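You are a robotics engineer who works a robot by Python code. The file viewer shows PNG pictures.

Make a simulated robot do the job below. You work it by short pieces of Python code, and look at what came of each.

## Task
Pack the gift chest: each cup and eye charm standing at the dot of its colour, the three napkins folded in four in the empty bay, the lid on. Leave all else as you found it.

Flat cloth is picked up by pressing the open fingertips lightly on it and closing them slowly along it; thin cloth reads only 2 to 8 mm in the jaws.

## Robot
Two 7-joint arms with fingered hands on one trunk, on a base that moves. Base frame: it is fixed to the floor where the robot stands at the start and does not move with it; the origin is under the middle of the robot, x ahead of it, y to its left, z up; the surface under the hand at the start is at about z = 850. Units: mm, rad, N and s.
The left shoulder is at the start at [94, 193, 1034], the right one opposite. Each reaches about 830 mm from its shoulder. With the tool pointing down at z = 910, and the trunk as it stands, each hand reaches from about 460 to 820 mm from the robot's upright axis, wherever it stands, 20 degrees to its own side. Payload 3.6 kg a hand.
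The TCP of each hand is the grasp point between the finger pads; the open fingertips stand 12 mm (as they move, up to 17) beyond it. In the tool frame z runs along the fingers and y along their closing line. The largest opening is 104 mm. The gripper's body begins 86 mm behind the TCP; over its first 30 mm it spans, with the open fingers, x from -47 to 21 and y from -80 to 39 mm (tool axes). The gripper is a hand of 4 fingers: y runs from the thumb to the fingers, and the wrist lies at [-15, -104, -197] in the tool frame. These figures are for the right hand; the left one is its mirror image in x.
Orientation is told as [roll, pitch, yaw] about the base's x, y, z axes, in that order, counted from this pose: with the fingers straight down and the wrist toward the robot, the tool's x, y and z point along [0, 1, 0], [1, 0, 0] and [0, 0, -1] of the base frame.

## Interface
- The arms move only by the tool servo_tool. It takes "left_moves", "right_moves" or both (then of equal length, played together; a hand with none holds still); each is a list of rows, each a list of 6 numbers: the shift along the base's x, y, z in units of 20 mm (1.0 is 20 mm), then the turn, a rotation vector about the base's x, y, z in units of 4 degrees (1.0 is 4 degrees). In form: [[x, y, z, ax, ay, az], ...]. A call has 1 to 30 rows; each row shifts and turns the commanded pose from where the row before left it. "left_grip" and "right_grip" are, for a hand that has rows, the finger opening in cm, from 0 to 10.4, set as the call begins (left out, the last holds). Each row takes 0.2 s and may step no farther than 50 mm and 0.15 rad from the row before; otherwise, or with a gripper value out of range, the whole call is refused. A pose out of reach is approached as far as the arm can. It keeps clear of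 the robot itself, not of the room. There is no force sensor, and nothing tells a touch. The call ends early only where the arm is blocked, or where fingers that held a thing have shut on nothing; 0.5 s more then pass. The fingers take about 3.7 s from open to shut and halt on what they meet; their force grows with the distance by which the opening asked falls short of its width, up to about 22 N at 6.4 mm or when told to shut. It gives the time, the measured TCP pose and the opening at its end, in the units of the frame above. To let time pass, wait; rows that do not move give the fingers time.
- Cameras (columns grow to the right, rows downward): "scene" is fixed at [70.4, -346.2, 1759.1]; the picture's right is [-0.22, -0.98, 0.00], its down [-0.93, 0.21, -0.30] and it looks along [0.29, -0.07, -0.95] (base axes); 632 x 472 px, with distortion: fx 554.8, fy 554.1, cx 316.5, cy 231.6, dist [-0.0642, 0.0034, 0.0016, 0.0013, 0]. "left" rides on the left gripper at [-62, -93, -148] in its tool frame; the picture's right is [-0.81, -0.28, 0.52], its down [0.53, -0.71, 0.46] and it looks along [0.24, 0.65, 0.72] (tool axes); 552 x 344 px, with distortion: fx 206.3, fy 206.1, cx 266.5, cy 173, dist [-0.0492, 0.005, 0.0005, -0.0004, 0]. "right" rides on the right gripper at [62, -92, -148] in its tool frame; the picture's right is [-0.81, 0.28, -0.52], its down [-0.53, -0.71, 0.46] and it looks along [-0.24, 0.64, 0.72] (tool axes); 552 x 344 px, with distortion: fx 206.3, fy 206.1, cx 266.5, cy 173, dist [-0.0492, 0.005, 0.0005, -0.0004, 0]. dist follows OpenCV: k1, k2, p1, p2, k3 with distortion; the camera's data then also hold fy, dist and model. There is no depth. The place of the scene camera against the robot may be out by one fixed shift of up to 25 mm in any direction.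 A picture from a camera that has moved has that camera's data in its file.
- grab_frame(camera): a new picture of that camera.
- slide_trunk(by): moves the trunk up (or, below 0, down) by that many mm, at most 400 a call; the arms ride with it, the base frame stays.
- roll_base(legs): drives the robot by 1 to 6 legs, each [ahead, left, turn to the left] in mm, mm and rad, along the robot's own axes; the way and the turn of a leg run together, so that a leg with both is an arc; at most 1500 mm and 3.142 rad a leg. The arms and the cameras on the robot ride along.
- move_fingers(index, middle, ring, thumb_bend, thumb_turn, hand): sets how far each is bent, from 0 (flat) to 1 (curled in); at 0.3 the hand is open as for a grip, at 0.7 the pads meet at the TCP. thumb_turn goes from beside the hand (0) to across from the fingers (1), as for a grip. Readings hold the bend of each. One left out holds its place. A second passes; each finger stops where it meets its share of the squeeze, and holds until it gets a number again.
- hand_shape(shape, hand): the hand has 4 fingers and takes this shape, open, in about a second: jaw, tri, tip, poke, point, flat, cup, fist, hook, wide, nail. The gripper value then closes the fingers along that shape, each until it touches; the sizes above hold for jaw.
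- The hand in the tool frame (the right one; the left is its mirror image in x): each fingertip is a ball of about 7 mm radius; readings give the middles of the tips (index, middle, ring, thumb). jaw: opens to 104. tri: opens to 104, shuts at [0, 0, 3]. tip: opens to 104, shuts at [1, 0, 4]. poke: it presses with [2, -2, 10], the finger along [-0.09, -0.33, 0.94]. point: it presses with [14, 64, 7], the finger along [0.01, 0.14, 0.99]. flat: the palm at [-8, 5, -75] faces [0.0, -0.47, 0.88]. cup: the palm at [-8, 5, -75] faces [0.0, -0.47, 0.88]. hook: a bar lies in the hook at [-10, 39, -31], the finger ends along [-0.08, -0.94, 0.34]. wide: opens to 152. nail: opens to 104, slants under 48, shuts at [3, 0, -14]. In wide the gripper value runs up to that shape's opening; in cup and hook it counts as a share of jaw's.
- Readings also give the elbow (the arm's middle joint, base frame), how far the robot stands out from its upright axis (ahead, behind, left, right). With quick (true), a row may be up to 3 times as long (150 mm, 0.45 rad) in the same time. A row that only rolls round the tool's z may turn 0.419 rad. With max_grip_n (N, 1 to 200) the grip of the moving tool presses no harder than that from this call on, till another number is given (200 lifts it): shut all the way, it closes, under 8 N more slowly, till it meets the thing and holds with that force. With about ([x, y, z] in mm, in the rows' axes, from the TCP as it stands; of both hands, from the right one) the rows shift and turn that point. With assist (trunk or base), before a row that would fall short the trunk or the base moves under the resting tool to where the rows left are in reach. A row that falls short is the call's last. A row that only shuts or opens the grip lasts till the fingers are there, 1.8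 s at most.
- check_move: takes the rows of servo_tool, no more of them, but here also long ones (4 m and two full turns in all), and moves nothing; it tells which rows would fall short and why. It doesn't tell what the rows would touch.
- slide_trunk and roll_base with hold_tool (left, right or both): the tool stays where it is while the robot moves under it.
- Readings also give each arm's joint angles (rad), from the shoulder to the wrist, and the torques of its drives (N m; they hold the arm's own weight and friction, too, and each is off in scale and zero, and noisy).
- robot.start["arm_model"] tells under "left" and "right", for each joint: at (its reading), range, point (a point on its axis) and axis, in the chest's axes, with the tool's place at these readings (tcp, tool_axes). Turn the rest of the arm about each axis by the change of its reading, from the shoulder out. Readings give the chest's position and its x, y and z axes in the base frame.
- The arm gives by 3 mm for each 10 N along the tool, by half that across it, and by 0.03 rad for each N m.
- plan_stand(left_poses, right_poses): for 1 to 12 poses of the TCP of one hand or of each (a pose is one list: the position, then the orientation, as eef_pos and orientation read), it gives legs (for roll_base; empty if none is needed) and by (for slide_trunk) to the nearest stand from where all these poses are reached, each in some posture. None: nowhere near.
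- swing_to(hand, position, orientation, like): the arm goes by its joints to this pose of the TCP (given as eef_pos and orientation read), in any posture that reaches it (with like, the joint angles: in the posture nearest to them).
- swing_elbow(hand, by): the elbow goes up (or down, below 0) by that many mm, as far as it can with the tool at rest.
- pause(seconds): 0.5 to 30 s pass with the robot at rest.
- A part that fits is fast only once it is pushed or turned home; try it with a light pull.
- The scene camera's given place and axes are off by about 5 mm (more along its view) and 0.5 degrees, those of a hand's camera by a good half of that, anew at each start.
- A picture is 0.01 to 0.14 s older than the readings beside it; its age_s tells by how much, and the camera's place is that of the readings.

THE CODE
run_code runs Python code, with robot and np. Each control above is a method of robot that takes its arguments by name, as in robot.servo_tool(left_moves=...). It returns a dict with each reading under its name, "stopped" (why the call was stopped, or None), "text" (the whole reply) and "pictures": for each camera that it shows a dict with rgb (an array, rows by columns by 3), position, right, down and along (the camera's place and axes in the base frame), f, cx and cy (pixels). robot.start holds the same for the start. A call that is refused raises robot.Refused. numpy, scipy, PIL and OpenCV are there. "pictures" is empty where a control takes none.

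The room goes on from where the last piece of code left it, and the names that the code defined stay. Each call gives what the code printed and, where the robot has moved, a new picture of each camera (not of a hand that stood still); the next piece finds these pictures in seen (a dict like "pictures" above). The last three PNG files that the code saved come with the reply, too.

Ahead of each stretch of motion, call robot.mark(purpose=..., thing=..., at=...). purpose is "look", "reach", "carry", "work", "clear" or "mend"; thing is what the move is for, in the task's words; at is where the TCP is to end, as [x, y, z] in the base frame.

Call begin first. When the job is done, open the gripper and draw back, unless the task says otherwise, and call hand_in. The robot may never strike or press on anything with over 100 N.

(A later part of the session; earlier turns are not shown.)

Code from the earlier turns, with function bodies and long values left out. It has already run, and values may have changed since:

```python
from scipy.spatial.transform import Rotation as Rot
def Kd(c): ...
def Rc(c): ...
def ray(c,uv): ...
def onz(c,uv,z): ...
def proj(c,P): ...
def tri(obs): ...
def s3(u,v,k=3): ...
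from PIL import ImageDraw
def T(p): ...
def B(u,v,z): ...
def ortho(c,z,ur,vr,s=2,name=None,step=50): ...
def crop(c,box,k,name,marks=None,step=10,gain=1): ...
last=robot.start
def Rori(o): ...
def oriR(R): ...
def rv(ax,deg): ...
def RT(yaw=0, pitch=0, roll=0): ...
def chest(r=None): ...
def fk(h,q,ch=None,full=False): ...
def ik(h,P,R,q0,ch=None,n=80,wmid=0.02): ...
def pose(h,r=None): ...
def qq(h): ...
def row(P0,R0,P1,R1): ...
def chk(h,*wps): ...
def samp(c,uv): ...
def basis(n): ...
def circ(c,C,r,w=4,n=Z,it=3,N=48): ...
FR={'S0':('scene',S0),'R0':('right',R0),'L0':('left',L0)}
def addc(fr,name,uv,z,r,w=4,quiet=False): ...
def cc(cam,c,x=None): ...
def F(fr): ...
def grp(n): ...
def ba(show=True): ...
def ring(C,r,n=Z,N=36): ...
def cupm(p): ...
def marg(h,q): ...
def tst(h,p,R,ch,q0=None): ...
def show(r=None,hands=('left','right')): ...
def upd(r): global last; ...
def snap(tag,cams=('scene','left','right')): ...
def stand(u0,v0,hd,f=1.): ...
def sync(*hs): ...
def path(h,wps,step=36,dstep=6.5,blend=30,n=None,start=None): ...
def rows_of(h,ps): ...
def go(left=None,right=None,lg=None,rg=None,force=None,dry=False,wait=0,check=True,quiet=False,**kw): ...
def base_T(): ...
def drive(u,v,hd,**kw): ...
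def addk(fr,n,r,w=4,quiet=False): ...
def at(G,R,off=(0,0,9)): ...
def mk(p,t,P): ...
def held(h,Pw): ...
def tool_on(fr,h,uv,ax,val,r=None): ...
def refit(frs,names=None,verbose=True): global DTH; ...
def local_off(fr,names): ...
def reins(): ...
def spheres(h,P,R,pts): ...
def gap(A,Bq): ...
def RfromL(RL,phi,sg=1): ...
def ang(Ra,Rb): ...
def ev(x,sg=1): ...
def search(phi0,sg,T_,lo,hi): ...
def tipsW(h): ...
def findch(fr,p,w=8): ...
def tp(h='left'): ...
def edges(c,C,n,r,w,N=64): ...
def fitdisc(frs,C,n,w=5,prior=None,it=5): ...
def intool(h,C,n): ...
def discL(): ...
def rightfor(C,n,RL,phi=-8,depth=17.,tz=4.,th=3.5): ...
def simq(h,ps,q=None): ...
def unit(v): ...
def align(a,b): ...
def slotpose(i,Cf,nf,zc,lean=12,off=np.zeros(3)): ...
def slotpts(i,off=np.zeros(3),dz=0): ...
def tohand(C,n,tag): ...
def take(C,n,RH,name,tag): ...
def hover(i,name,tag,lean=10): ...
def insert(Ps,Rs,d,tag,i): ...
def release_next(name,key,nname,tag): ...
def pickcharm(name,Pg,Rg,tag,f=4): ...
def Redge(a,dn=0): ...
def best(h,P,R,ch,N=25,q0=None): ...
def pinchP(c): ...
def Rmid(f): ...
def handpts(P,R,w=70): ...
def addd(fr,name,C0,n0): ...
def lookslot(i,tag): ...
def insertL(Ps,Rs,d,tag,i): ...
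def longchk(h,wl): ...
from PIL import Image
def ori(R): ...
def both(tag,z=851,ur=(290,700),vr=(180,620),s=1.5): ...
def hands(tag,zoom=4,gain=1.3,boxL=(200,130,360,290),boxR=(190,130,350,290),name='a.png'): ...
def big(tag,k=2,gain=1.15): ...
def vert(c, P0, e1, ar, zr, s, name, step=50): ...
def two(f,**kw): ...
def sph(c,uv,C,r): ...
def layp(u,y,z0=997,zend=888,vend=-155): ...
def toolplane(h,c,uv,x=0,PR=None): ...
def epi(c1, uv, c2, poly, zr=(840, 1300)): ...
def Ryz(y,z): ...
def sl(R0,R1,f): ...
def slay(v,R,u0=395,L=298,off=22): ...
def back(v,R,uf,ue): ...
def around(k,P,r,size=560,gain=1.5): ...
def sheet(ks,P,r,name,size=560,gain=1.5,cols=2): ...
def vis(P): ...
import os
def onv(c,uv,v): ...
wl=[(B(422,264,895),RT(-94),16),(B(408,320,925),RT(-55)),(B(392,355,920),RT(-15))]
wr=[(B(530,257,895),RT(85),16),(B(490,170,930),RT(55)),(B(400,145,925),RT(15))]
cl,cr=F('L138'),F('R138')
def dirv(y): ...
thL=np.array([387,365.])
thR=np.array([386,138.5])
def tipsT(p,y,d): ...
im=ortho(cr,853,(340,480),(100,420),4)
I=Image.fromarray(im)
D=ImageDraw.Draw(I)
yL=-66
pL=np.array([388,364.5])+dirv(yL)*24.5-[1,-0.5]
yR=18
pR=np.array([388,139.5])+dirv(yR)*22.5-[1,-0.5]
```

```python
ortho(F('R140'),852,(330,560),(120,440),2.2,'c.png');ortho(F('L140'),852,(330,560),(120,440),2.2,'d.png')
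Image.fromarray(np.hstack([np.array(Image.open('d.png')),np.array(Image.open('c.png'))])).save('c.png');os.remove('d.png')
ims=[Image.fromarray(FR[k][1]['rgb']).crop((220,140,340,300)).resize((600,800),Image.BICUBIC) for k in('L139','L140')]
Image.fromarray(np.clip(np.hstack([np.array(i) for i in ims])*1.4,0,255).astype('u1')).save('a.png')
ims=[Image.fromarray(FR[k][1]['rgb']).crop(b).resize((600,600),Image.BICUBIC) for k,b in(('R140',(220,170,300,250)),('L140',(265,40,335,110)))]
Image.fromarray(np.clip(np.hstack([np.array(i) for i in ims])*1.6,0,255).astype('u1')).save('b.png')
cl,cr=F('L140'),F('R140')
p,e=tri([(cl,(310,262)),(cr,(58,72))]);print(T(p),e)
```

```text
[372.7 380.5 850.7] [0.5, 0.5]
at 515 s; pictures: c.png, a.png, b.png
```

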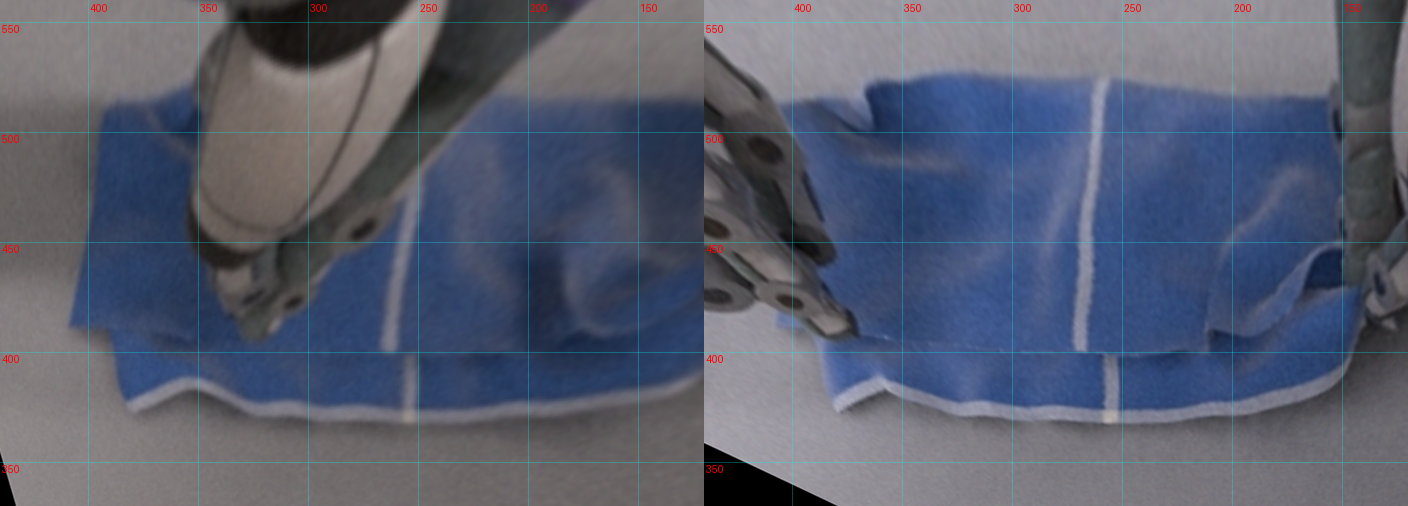

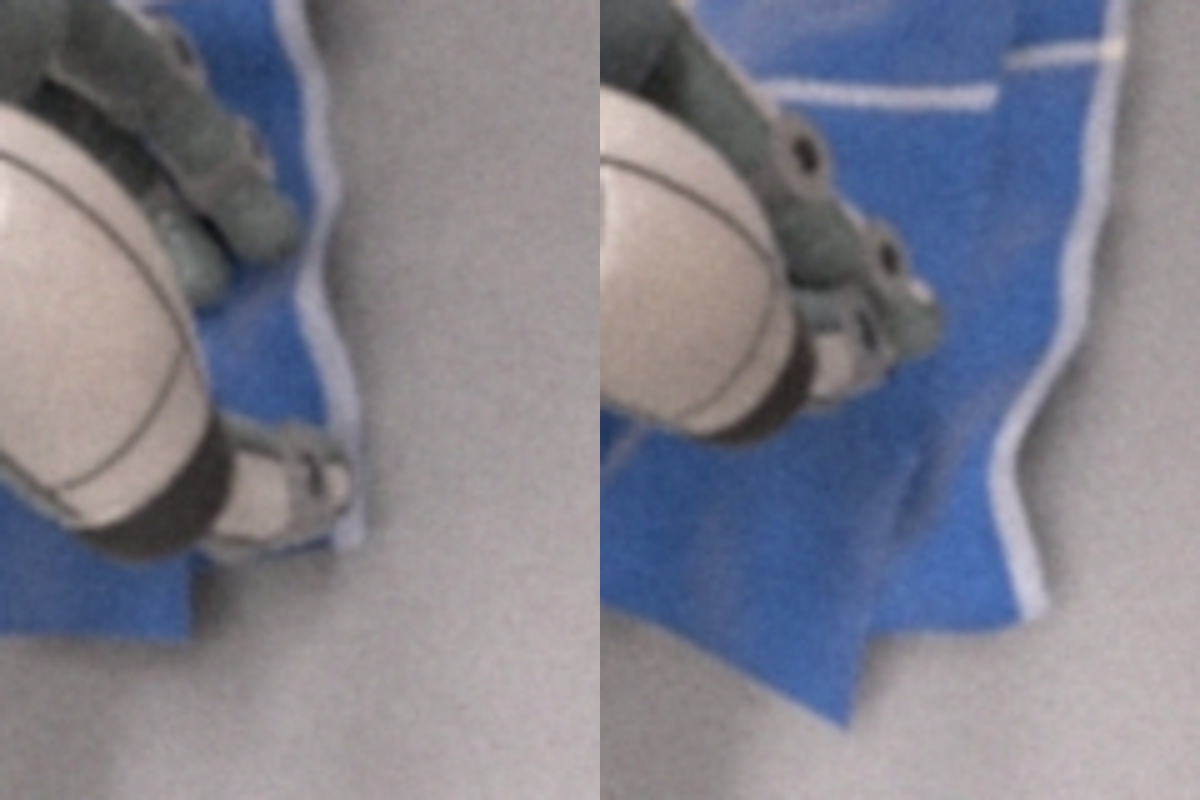

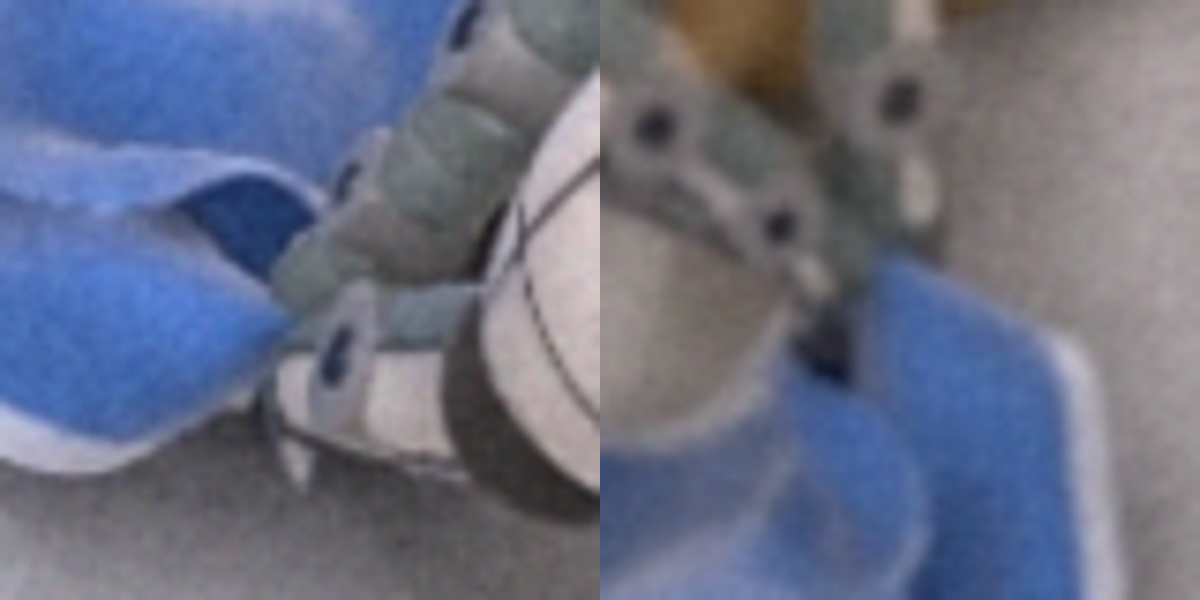

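```python
wr=[(B(430,160,1020),RT(15,5),30),(B(500,175,1180),RT(12,12),30),(B(520,180,1268),RT(10,15),24)]
RG=Ryz(B(1,0.05,0),unit(B(0.05,-0.82,-0.57)))
print(np.round(np.degrees(Rot.from_matrix(RG@RT(-30,25).T).as_rotvec()),1))
wl=[(B(400,365,960),RT(-50,8)),(B(440,380,1060),RT(-30,25))]
go(left=wl,right=wr,dry=True)
mk('mend','blue napkin',B(520,180,1268))
go(left=wl,right=wr,lg=30,wait=3)
print(last['right_fingertips'])
snap('141');big('141')
```

```text
[-30.   50.9  18.1]
15 rows: every row is in reach
left fingertips at the last pose, as now bent (base frame): [[550.0, 165.0, 1057.0], [565.0, 179.0, 1057.0], [557.0, 214.0, 1110.0], [557.0, 173.0, 1060.0]]
right fingertips at the last pose, as now bent (base frame): [[555.0, -38.0, 1265.0], [545.0, -50.0, 1265.0], [523.0, -61.0, 1331.0], [544.0, -41.0, 1263.0]]
left T [ 441.5  380.  1059.6] err [ 1.5 -0.  -0.4] [ 0.1 -0.   0. ] w 27.6 t 518.8
right T [ 521.2  179.2 1268.1] err [ 1.2 -0.8  0.1] [-0.2  0.3  0.1] w 0.0 t 518.8
[[4.9, 2.6, 3.9], [-8.8, -3.1, 2.8], [-25.6, -3.9, -65.9], [1.4, -7.8, 2.9]]
at 519 s; pictures: scene, right, left, a.png, b.png
```

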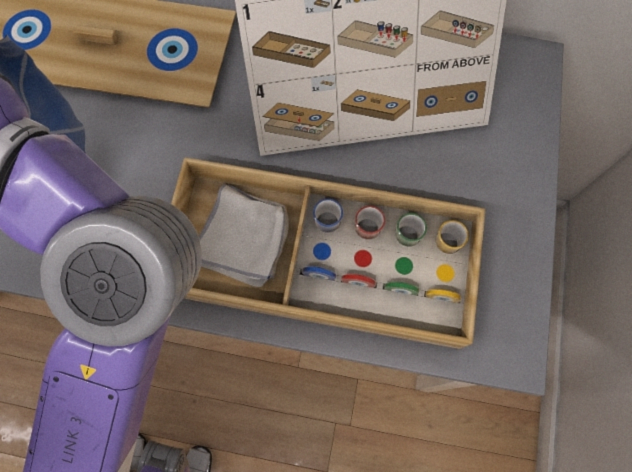

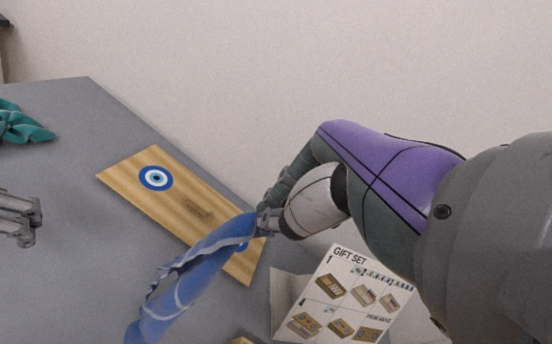

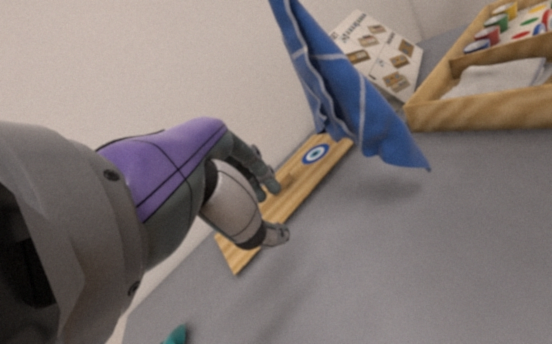

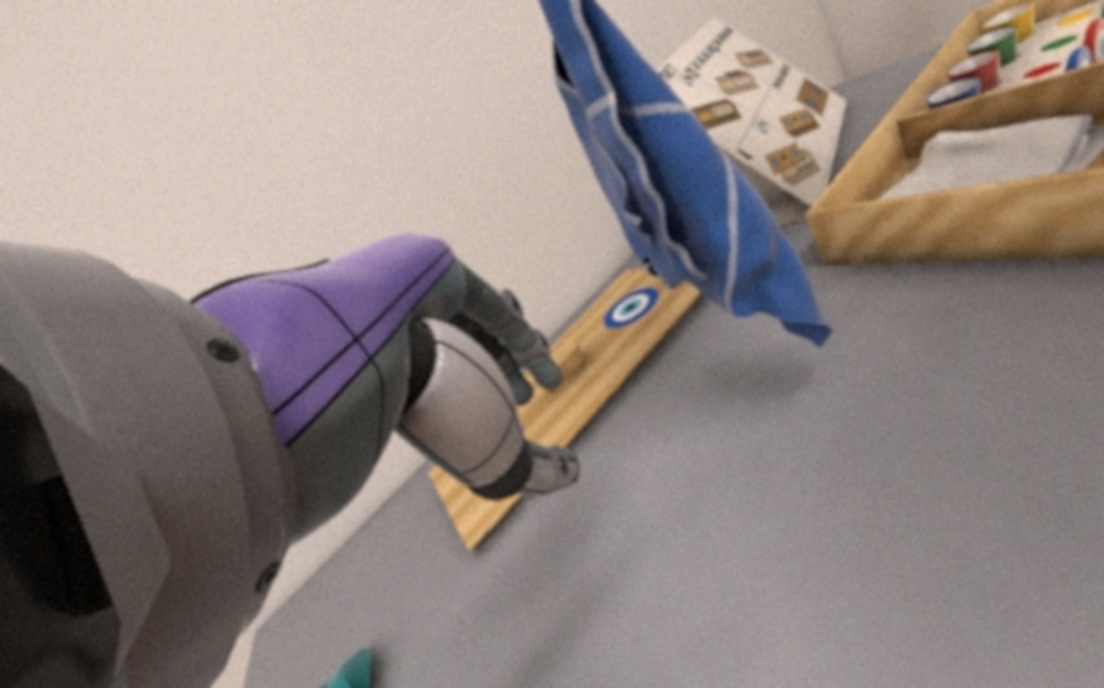

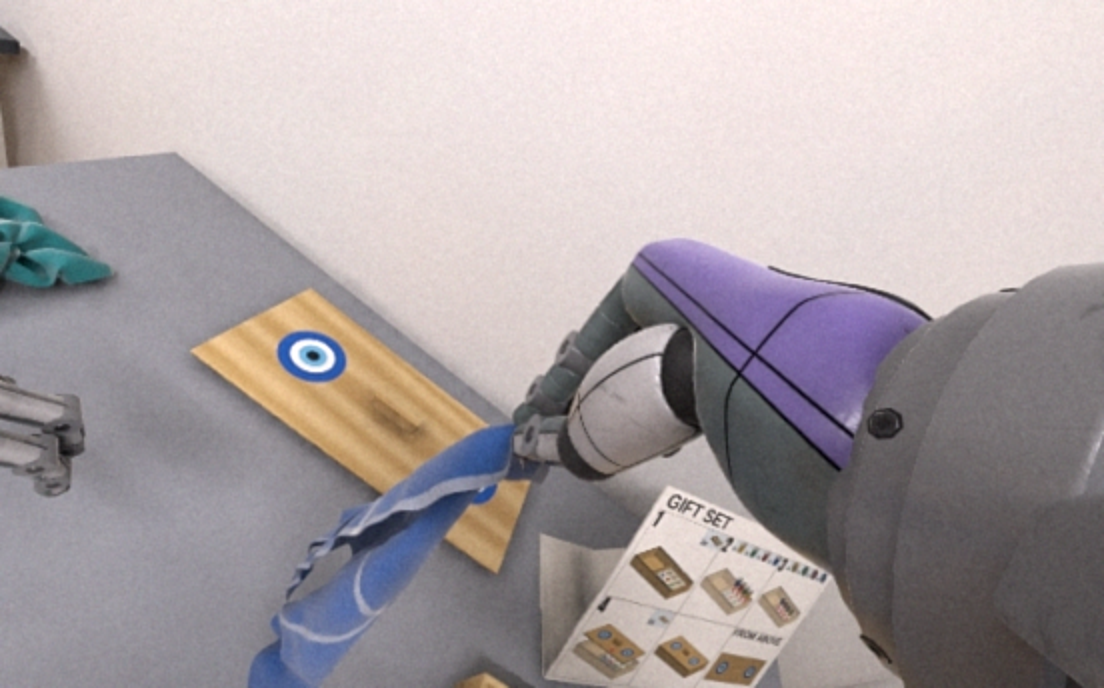

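```python
snap('141b',('left','right'))
def avg(keys): return np.mean([FR[k][1]['rgb'].astype(float) for k in keys],0).astype('u1')
def still(cam,tag,n=8):
    ims=[]
    for i in range(n):
        c=robot.grab_frame(camera=cam)['pictures'][cam];ims.append(c['rgb'].astype(float))
    c=dict(c);c['rgb']=np.mean(ims,0).round().astype('u1');FR[cam[0].upper()+tag]=(cam,c);return np.std(ims,0).mean()
print(still('left','141c',6),still('right','141c',6))
crop(FR['L141c'][1],(260,0,440,185),6,'a.png',step=10,gain=1.5)
crop(FR['R141c'][1],(110,200,280,344),7,'b.png',step=10,gain=1.1)
```

```text
5.255667643083516 4.863131127214818
at 522 s; pictures: a.png, b.png
```

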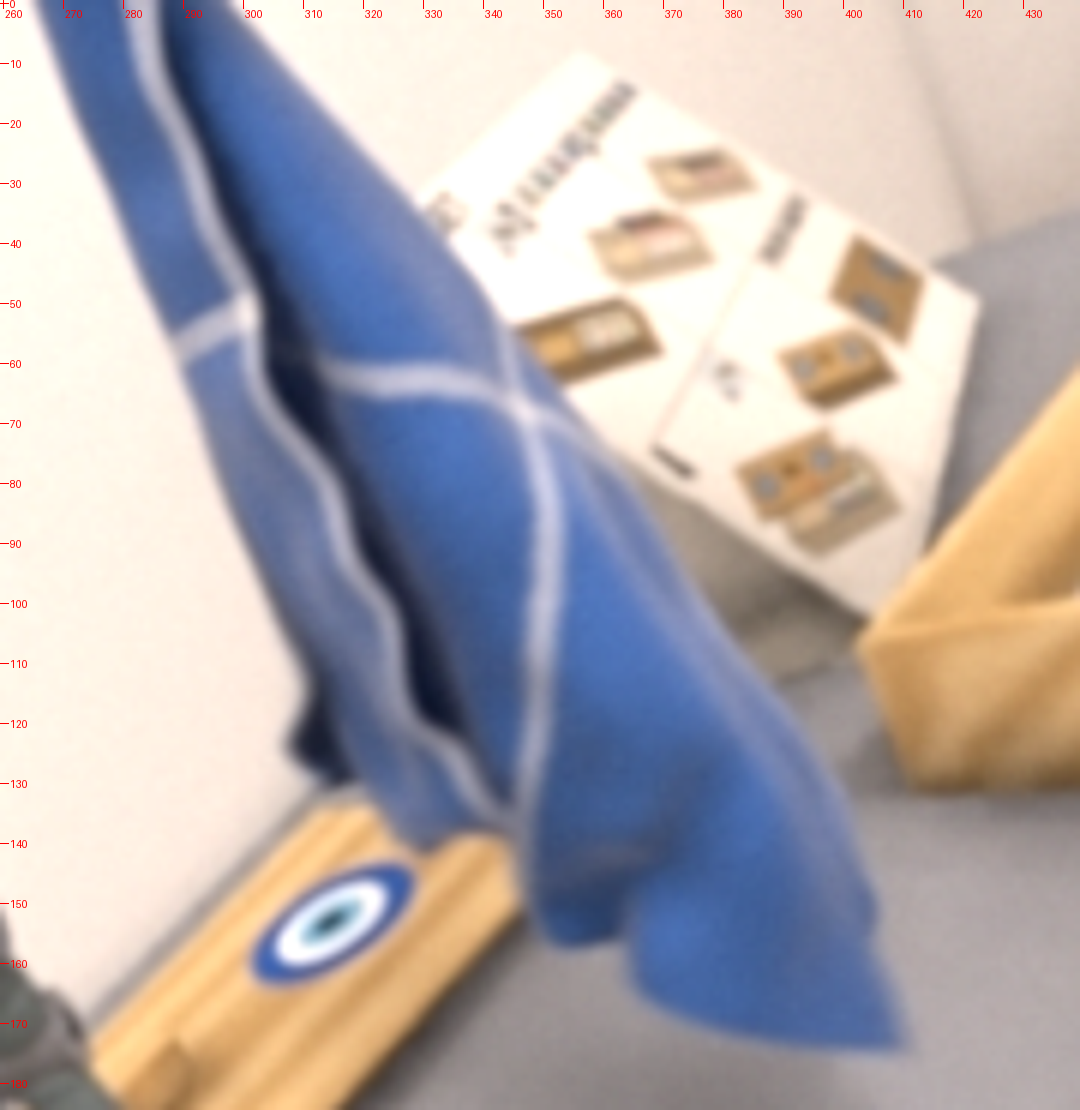

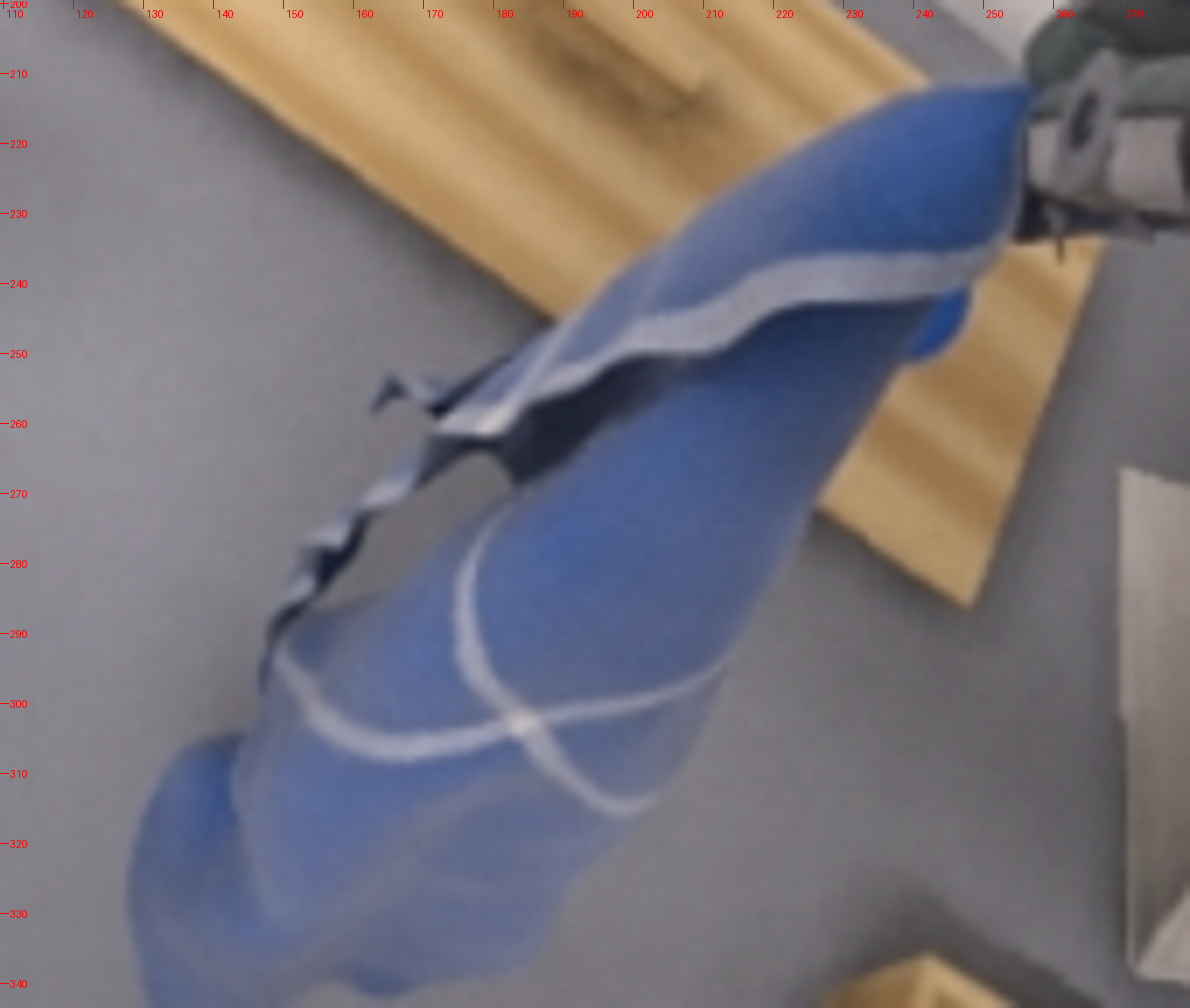

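```python
cl,cr=F('L141c'),F('R141c')
for nm,a,b in [('corner',(346,139),(147,298)),('midhem',(300,52),(179,261)),('cross',(347,68),(184,303)),('stripe end',(347,143),(149,292))]:
    p,e=tri([(cl,a),(cr,b)]);print(nm,T(p),e)
hemR=[(250,237),(222,239),(200,248),(185,256),(171,261),(168,267),(162,271),(158,276),(153,279),(149,287),(147,298)]
for uv in [(284,5),(292,30),(303,66),(314,80),(323,102),(327,119),(336,126),(342,135)]:
    p,e,q=epi(cl,uv,cr,hemR);print('hem',uv,T(p),e,q)
for uv in [(329,142),(320,133),(313,130),(307,124),(310,112),(289,59)]:
    o=np.array(cl['position']);d=ray(cl,uv)
    print(uv,[(T(o+d*t).round().tolist(),proj(cr,o+d*t).round().tolist()) for t in (290,320,350,380)])
crop(FR['S141'][1],(0,20,130,180),6,'c.png',step=10,gain=1.5)
```

```text
corner [ 502.5  215.  1007. ] [4.1, 4.1]
midhem [ 505.3  212.6 1142.1] [1.6, 1.7]
cross [ 491.   173.1 1090.6] [0.6, 0.7]
stripe end [510.4 215.3 998.1] [1.3, 1.3]
hem (284, 5) [ 537.9  171.4 1200.3] 0.0 [243.  237.5]
hem (292, 30) [ 508.9  205.7 1168.2] 0.1 [193.9 251.2]
hem (303, 66) [ 521.4  208.6 1125.5] 0.1 [184.8 256. ]
hem (314, 80) [ 506.3  216.9 1104.9] 0.1 [166.7 268. ]
hem (323, 102) [ 510.3  218.7 1073.1] 0.2 [160.6 273.2]
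hem (327, 119) [ 520.8  219.  1046. ] 0.1 [160.  273.3]
hem (336, 126) [ 509.2  220.7 1033.6] 0.0 [151.3 282.3]
hem (342, 135) [ 509.2  219.4 1016.1] 0.1 [149.1 286.5]
(329, 142) [([497.0, 253.0, 1031.0], [126.0, 277.0]), ([519.0, 238.0, 1018.0], [144.0, 273.0]), ([541.0, 222.0, 1005.0], [160.0, 270.0]), ([563.0, 207.0, 993.0], [173.0, 267.0])]
(320, 133) [([504.0, 253.0, 1046.0], [132.0, 269.0]), ([527.0, 237.0, 1035.0], [151.0, 265.0]), ([550.0, 222.0, 1024.0], [167.0, 262.0]), ([573.0, 206.0, 1012.0], [181.0, 259.0])]
(313, 130) [([510.0, 256.0, 1054.0], [135.0, 262.0]), ([534.0, 241.0, 1044.0], [154.0, 258.0]), ([557.0, 225.0, 1033.0], [170.0, 255.0]), ([581.0, 210.0, 1023.0], [183.0, 252.0])]
(307, 124) [([514.0, 256.0, 1065.0], [139.0, 257.0]), ([539.0, 241.0, 1055.0], [158.0, 253.0]), ([563.0, 225.0, 1046.0], [174.0, 249.0]), ([587.0, 210.0, 1037.0], [188.0, 246.0])]
(310, 112) [([511.0, 244.0, 1076.0], [146.0, 261.0]), ([535.0, 228.0, 1067.0], [165.0, 257.0]), ([558.0, 212.0, 1059.0], [182.0, 253.0]), ([582.0, 195.0, 1051.0], [197.0, 250.0])]
(289, 59) [([513.0, 228.0, 1144.0], [173.0, 246.0]), ([537.0, 210.0, 1143.0], [196.0, 240.0]), ([561.0, 192.0, 1142.0], [215.0, 236.0]), ([585.0, 174.0, 1140.0], [232.0, 232.0])]
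at 522 s; pictures: c.png
```

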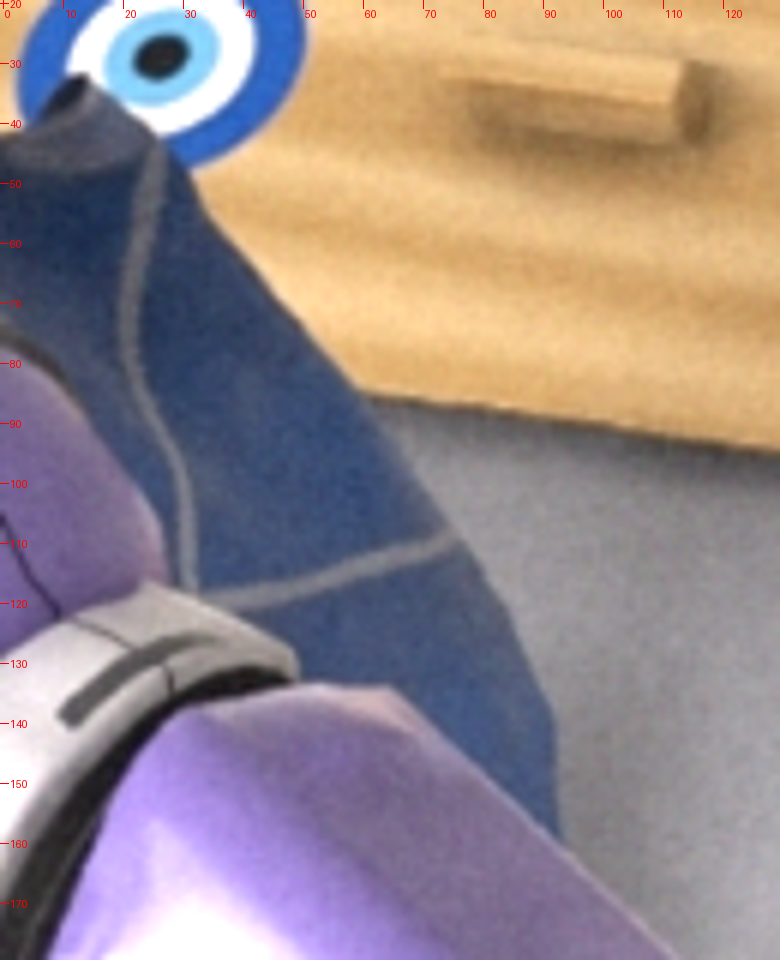

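```python
ch=chest(last)
C0=np.array([520,180.]);G0=np.array([521,223.])
for dy in (0,-30,-45,-60,-75):
    a=np.radians(dy);M=np.array([[np.cos(a),-np.sin(a)],[np.sin(a),np.cos(a)]])
    G=C0+M@(G0-C0);yaw=103+dy
    out=[]
    for roll in (35,55):
        y=B(*dirv(yaw),0);z=B(*(dirv(yaw-90)*np.sin(np.radians(roll))),-np.cos(np.radians(roll)))
        out.append(tst('left',B(*G,1024),Ryz(y,z),ch,qq('left')))
    print(dy,G.round(),'right',tst('right',B(520,180,1268),RT(10+dy,15),ch,qq('right')),tst('right',B(520,180,1268),RT(10+dy,0),ch,qq('right')),'left',out)
print(qq('right'),qq('left'))
print(last["right joints allow a turn about the tool's z of"] if "right joints allow a turn about the tool's z of" in last else '')
```

```text
0 [521. 223.] right ok 0.45/j6 q4=1.55 ez1317 ok 0.37/j6 q4=1.22 ez1334 left ['X 36', 'ok 0.10/j2 q4=1.68 ez963']
-30 [542. 217.] right ok 0.29/j6 q4=1.33 ez1381 ok 0.29/j6 q4=1.06 ez1379 left ['ok 0.15/j6 q4=1.82 ez1186', 'ok 0.38/j2 q4=1.98 ez939']
-45 [551. 210.] right ok 0.26/j6 q4=1.11 ez1400 ok 0.27/j2 q4=0.88 ez1394 left ['ok 0.29/j6 q4=1.88 ez1147', 'ok 0.44/j6 q4=2.03 ez987']
-60 [558. 201.] right ok 0.08/j2 q4=0.79 ez1387 ok 0.09/j2 q4=0.59 ez1382 left ['ok 0.44/j6 q4=1.90 ez1092', 'ok 0.49/j4 q4=2.02 ez1014']
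-75 [562. 190.] right X 141 X 90 left ['ok 0.65/j4 q4=1.86 ez1104', 'ok 0.58/j4 q4=1.94 ez1044']
[ 2.5  0.3 -1.5  1.5  1.2 -1.4  1.1] [ 1.9  1.5 -1.5  2.2  1.3 -0.5  0.2]
[1.571, -1.745]
at 522 s; pictures: none, as the robot has not moved
```

```python
def RGL(yaw,roll): return Ryz(B(*dirv(yaw),0),B(*(dirv(yaw-90)*np.sin(np.radians(roll))),-np.cos(np.radians(roll))))
Rg=RGL(68,45)
wl=[(B(455,330,1085),sl(RT(-30,25),Rg,.5)),(B(478,255,1092),Rg)]
wr=[(B(520,180,1268),RT(-25,10))]
go(left=wl,right=wr,dry=True)
mk('mend','blue napkin',B(478,255,1092))
go(left=wl,right=wr,lg=24,wait=4)
print(still('left','142',5),still('right','142',5));snap('142',('scene',))
big('142');show()
```

```text
17 rows: every row is in reach
left fingertips at the last pose, as now bent (base frame): [[563.0, 53.0, 1095.0], [555.0, 62.0, 1083.0], [497.0, 79.0, 1113.0], [526.0, 26.0, 1090.0]]
right fingertips at the last pose, as now bent (base frame): [[556.0, -41.0, 1264.0], [541.0, -46.0, 1265.0], [521.0, -47.0, 1332.0], [545.0, -36.0, 1264.0]]
left T [ 479.1  255.1 1091.7] err [ 1.1  0.1 -0.3] [ 0.1  0.1 -0. ] w 22.3 t 526.6
right T [ 521.   179.1 1268.1] err [ 1.  -0.9  0.1] [-0.3  0.2  0.3] w 0.0 t 526.6
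5.767216283345438 3.757771898206087
t 526.6 stopped None
left T [ 479.1  255.1 1091.7] rpyT [-44.9   0.   68. ] w 22.3 tri q [1.836, 0.698, -1.358, 2.267, 0.565, -1.998, 2.697] elbT [ 264.9  498.2 1175. ]
   bend [0.6, 0.61, 0.95, 0.61, 1.0] tips [[-9.6, 18.8, 3.8], [8.0, 19.5, 3.8], [24.8, -7.4, -55.6], [0.0, -19.4, 3.0]]
right T [ 521.   179.1 1268.1] rpyT [ -0.3 -10.1 -24.7] w 0.0 tri q [2.578, -0.009, -1.614, 1.185, 1.297, -1.761, 1.51] elbT [ 275.3  -34.5 1380. ]
   bend [0.69, 0.73, 1.0, 0.7, 1.0] tips [[4.5, 2.7, 4.1], [-9.6, -4.3, -0.2], [-25.6, -3.9, -65.9], [2.2, -7.9, 2.6]]
at 528 s; pictures: scene, right, left, a.png, b.png
```

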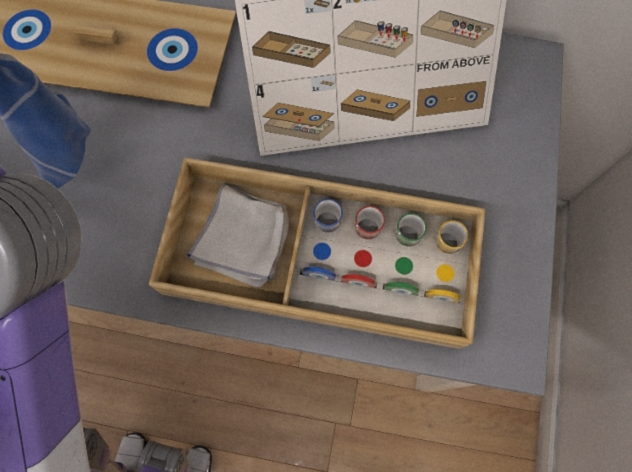

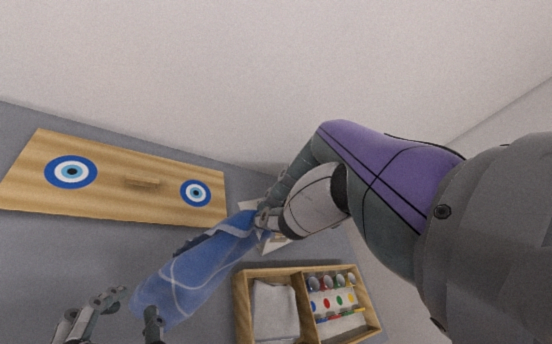

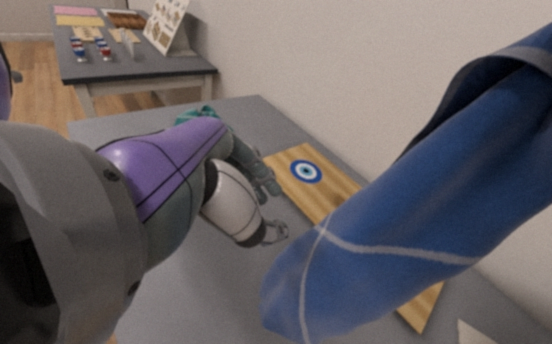

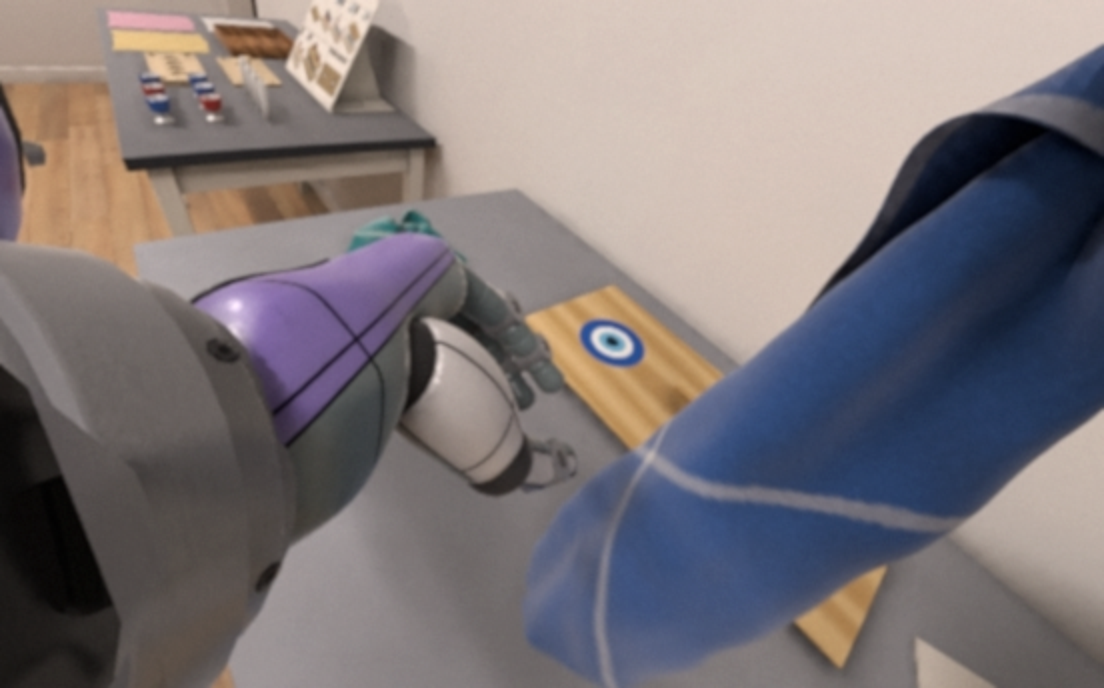

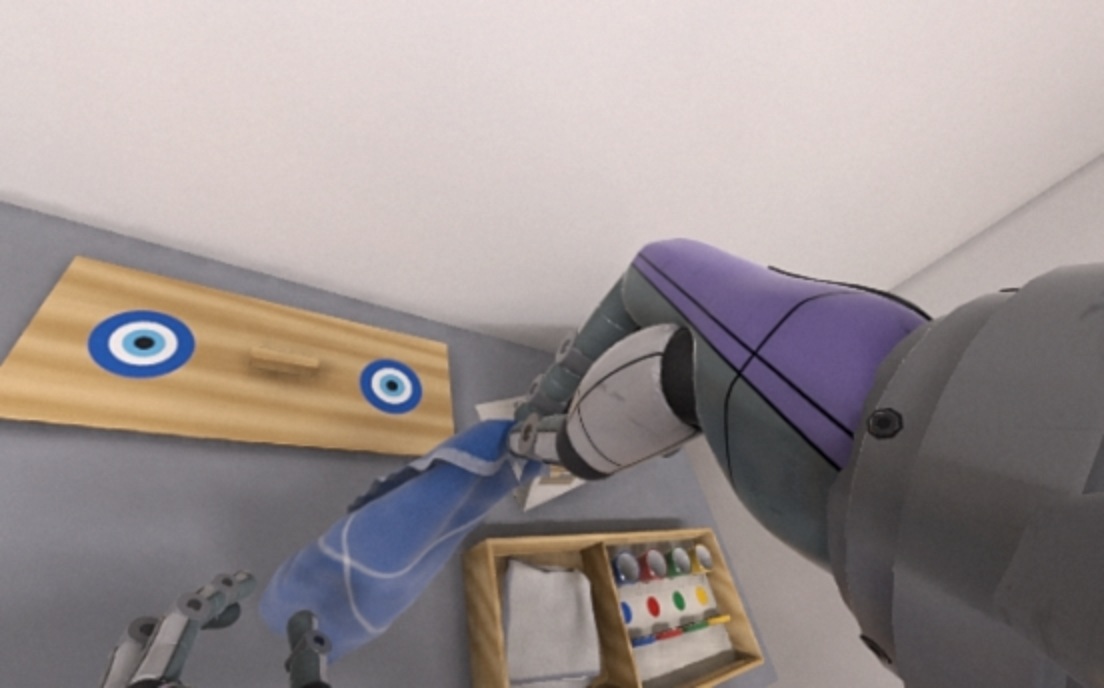

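```python
print(still('left','143',4),still('right','143',4));snap('143',('scene',))
crop(FR['R143'][1],(110,195,290,344),7,'b.png',step=10,gain=1.1)
crop(FR['S143'][1],(0,30,120,200),6,'c.png',step=10,gain=1.5)
crop(FR['L143'][1],(250,0,552,344),3,'a.png',step=20,gain=1.5)
cl,cr=F('L143'),F('R143')
p,e=tri([(cl,(324,229)),(cr,(172,280))]);print('cross',T(p),e)
```

```text
1.482773662620924 6.611102578153036
cross [ 507.2  213.1 1093.3] [0.3, 0.2]
at 528 s; pictures: b.png, c.png, a.png
```

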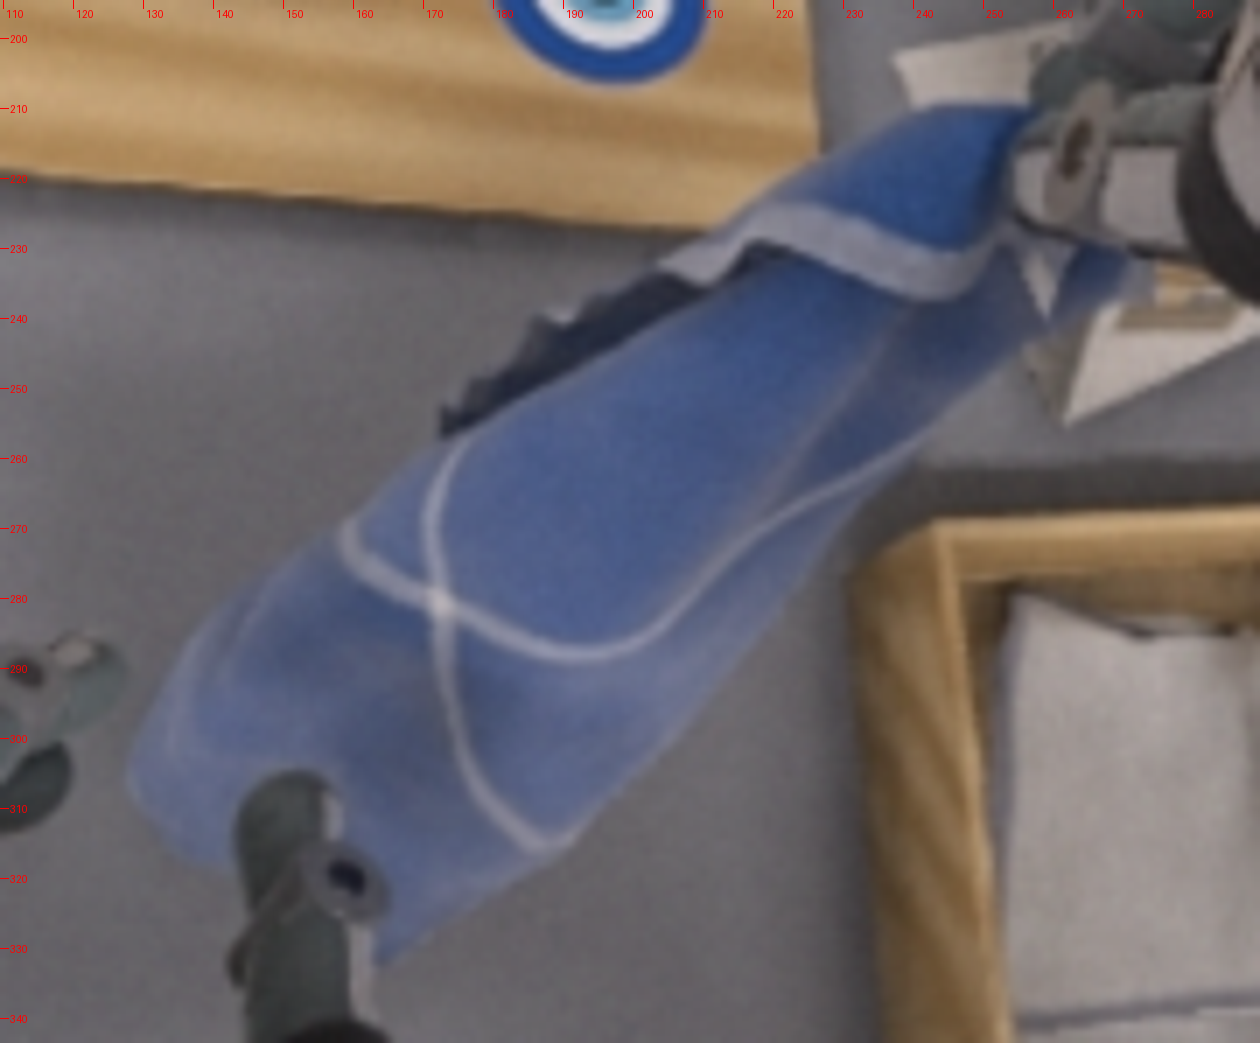

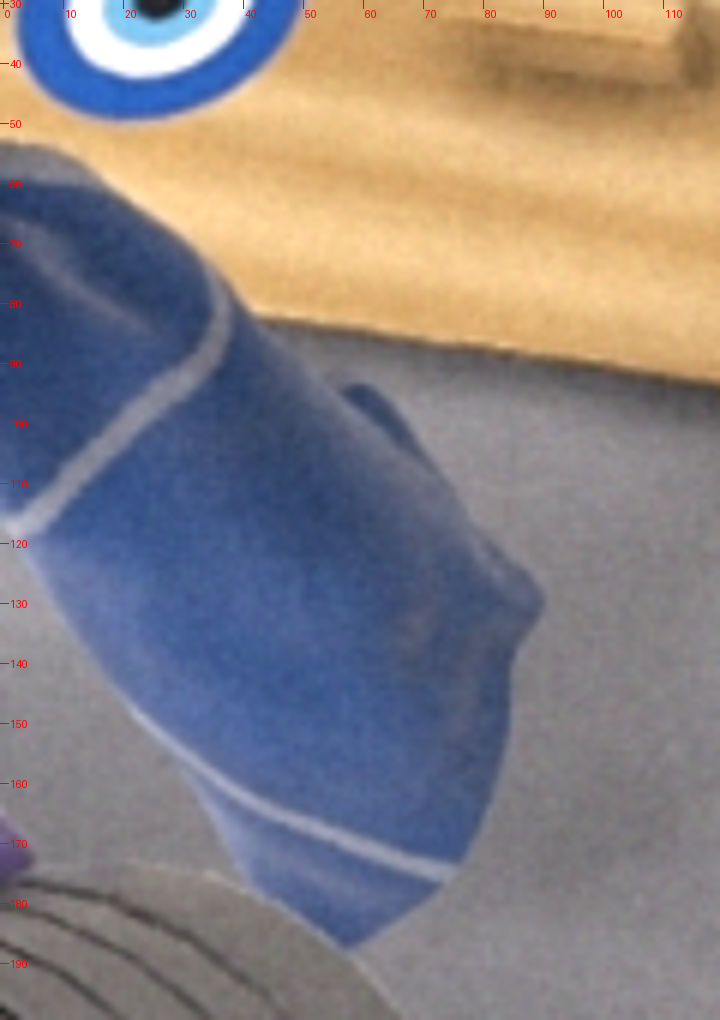

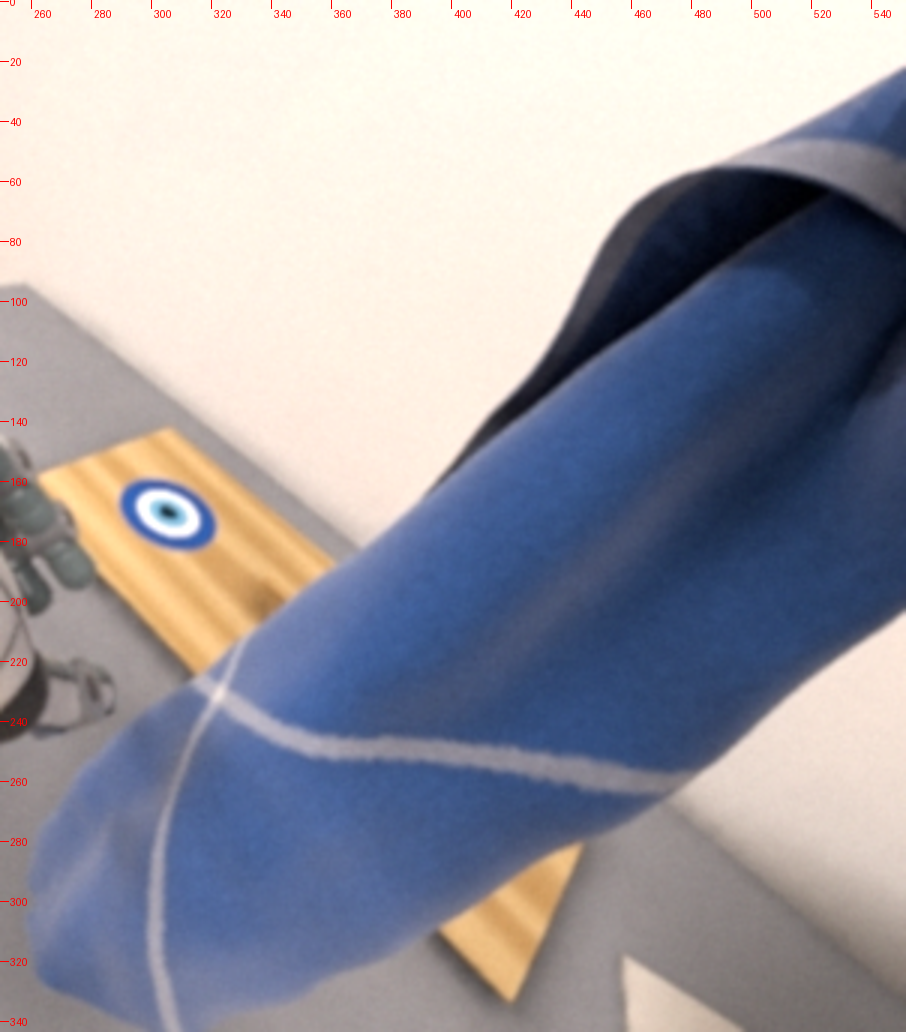

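```python
Rg=RGL(25,45)
mk('mend','blue napkin',B(540,282,1100))
go(left=[(B(505,280,1098),RGL(48,45)),(B(540,282,1100),Rg)],wait=1)
print(still('left','144',4),still('right','144',4));snap('144',('scene',))
big('144')
```

```text
left T [ 541.4  282.3 1100.1] err [1.4 0.3 0.1] [-0.1  0.2 -0.1] w 22.3 t 529.9
5.7331031423655086 5.937585606900285
at 530 s; pictures: scene, left, a.png, b.png
```

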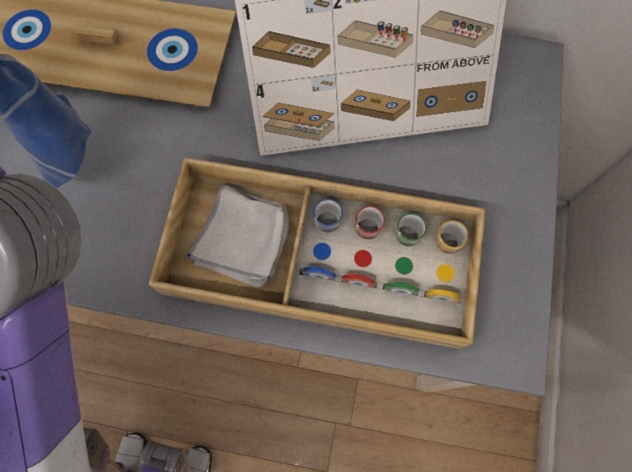

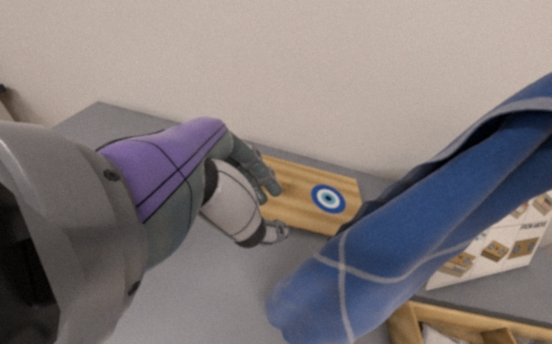

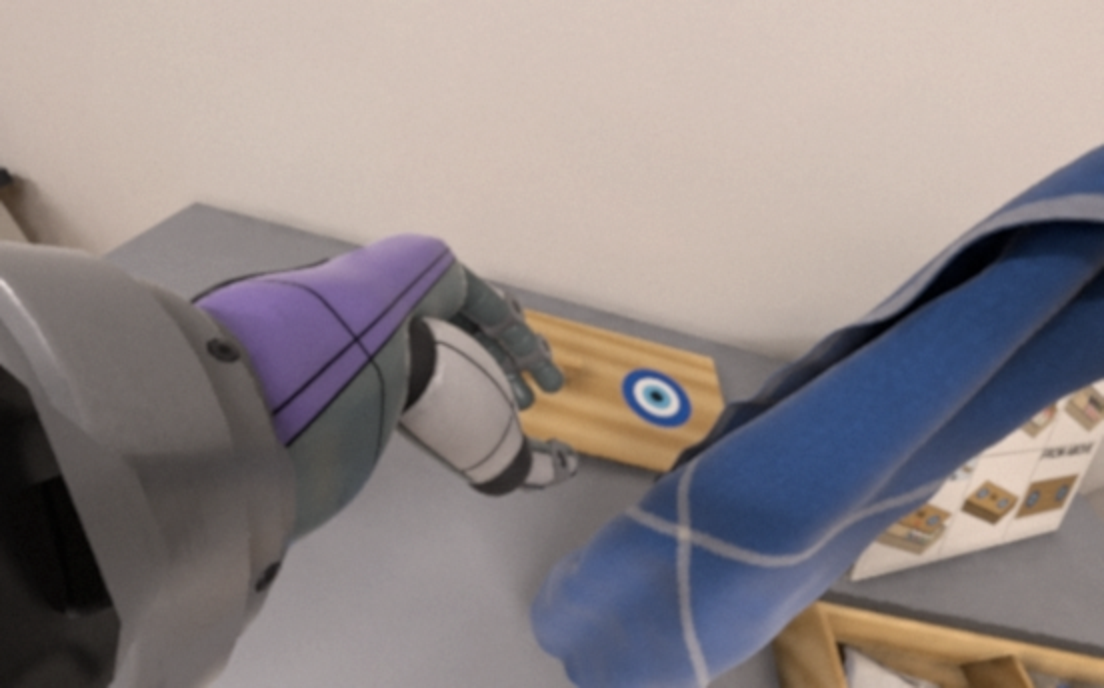

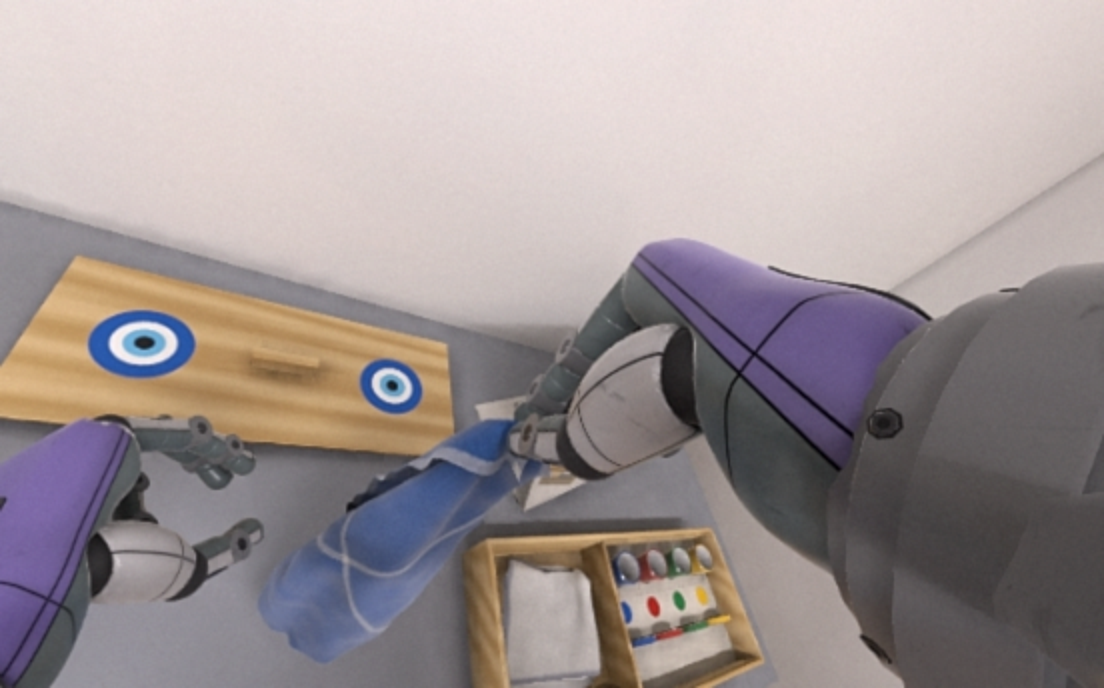

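```python
crop(FR['L144'][1],(300,130,470,280),7,'a.png',step=10,gain=2.0)
crop(FR['R144'][1],(155,215,235,275),14,'b.png',step=5,gain=1.5)
cl,cr=F('L144'),F('R144')
for nm,P in [('corner guess',B(555,210,1006)),('hem 1075',B(556,205,1075)),('hem1142',B(550,205,1142))]:
    print(nm,proj(cl,P).round(),proj(cr,P).round(),proj(F('L143'),P).round(),proj(F('S144'),P).round())
```

```text
corner guess [309. 256.] [162. 262.] [321. 248.] [ 43. 116.]
hem 1075 [337. 230.] [177. 248.] [351. 222.] [25. 92.]
hem1142 [374. 194.] [192. 234.] [386. 181.] [-1. 68.]
at 530 s; pictures: a.png, b.png
```

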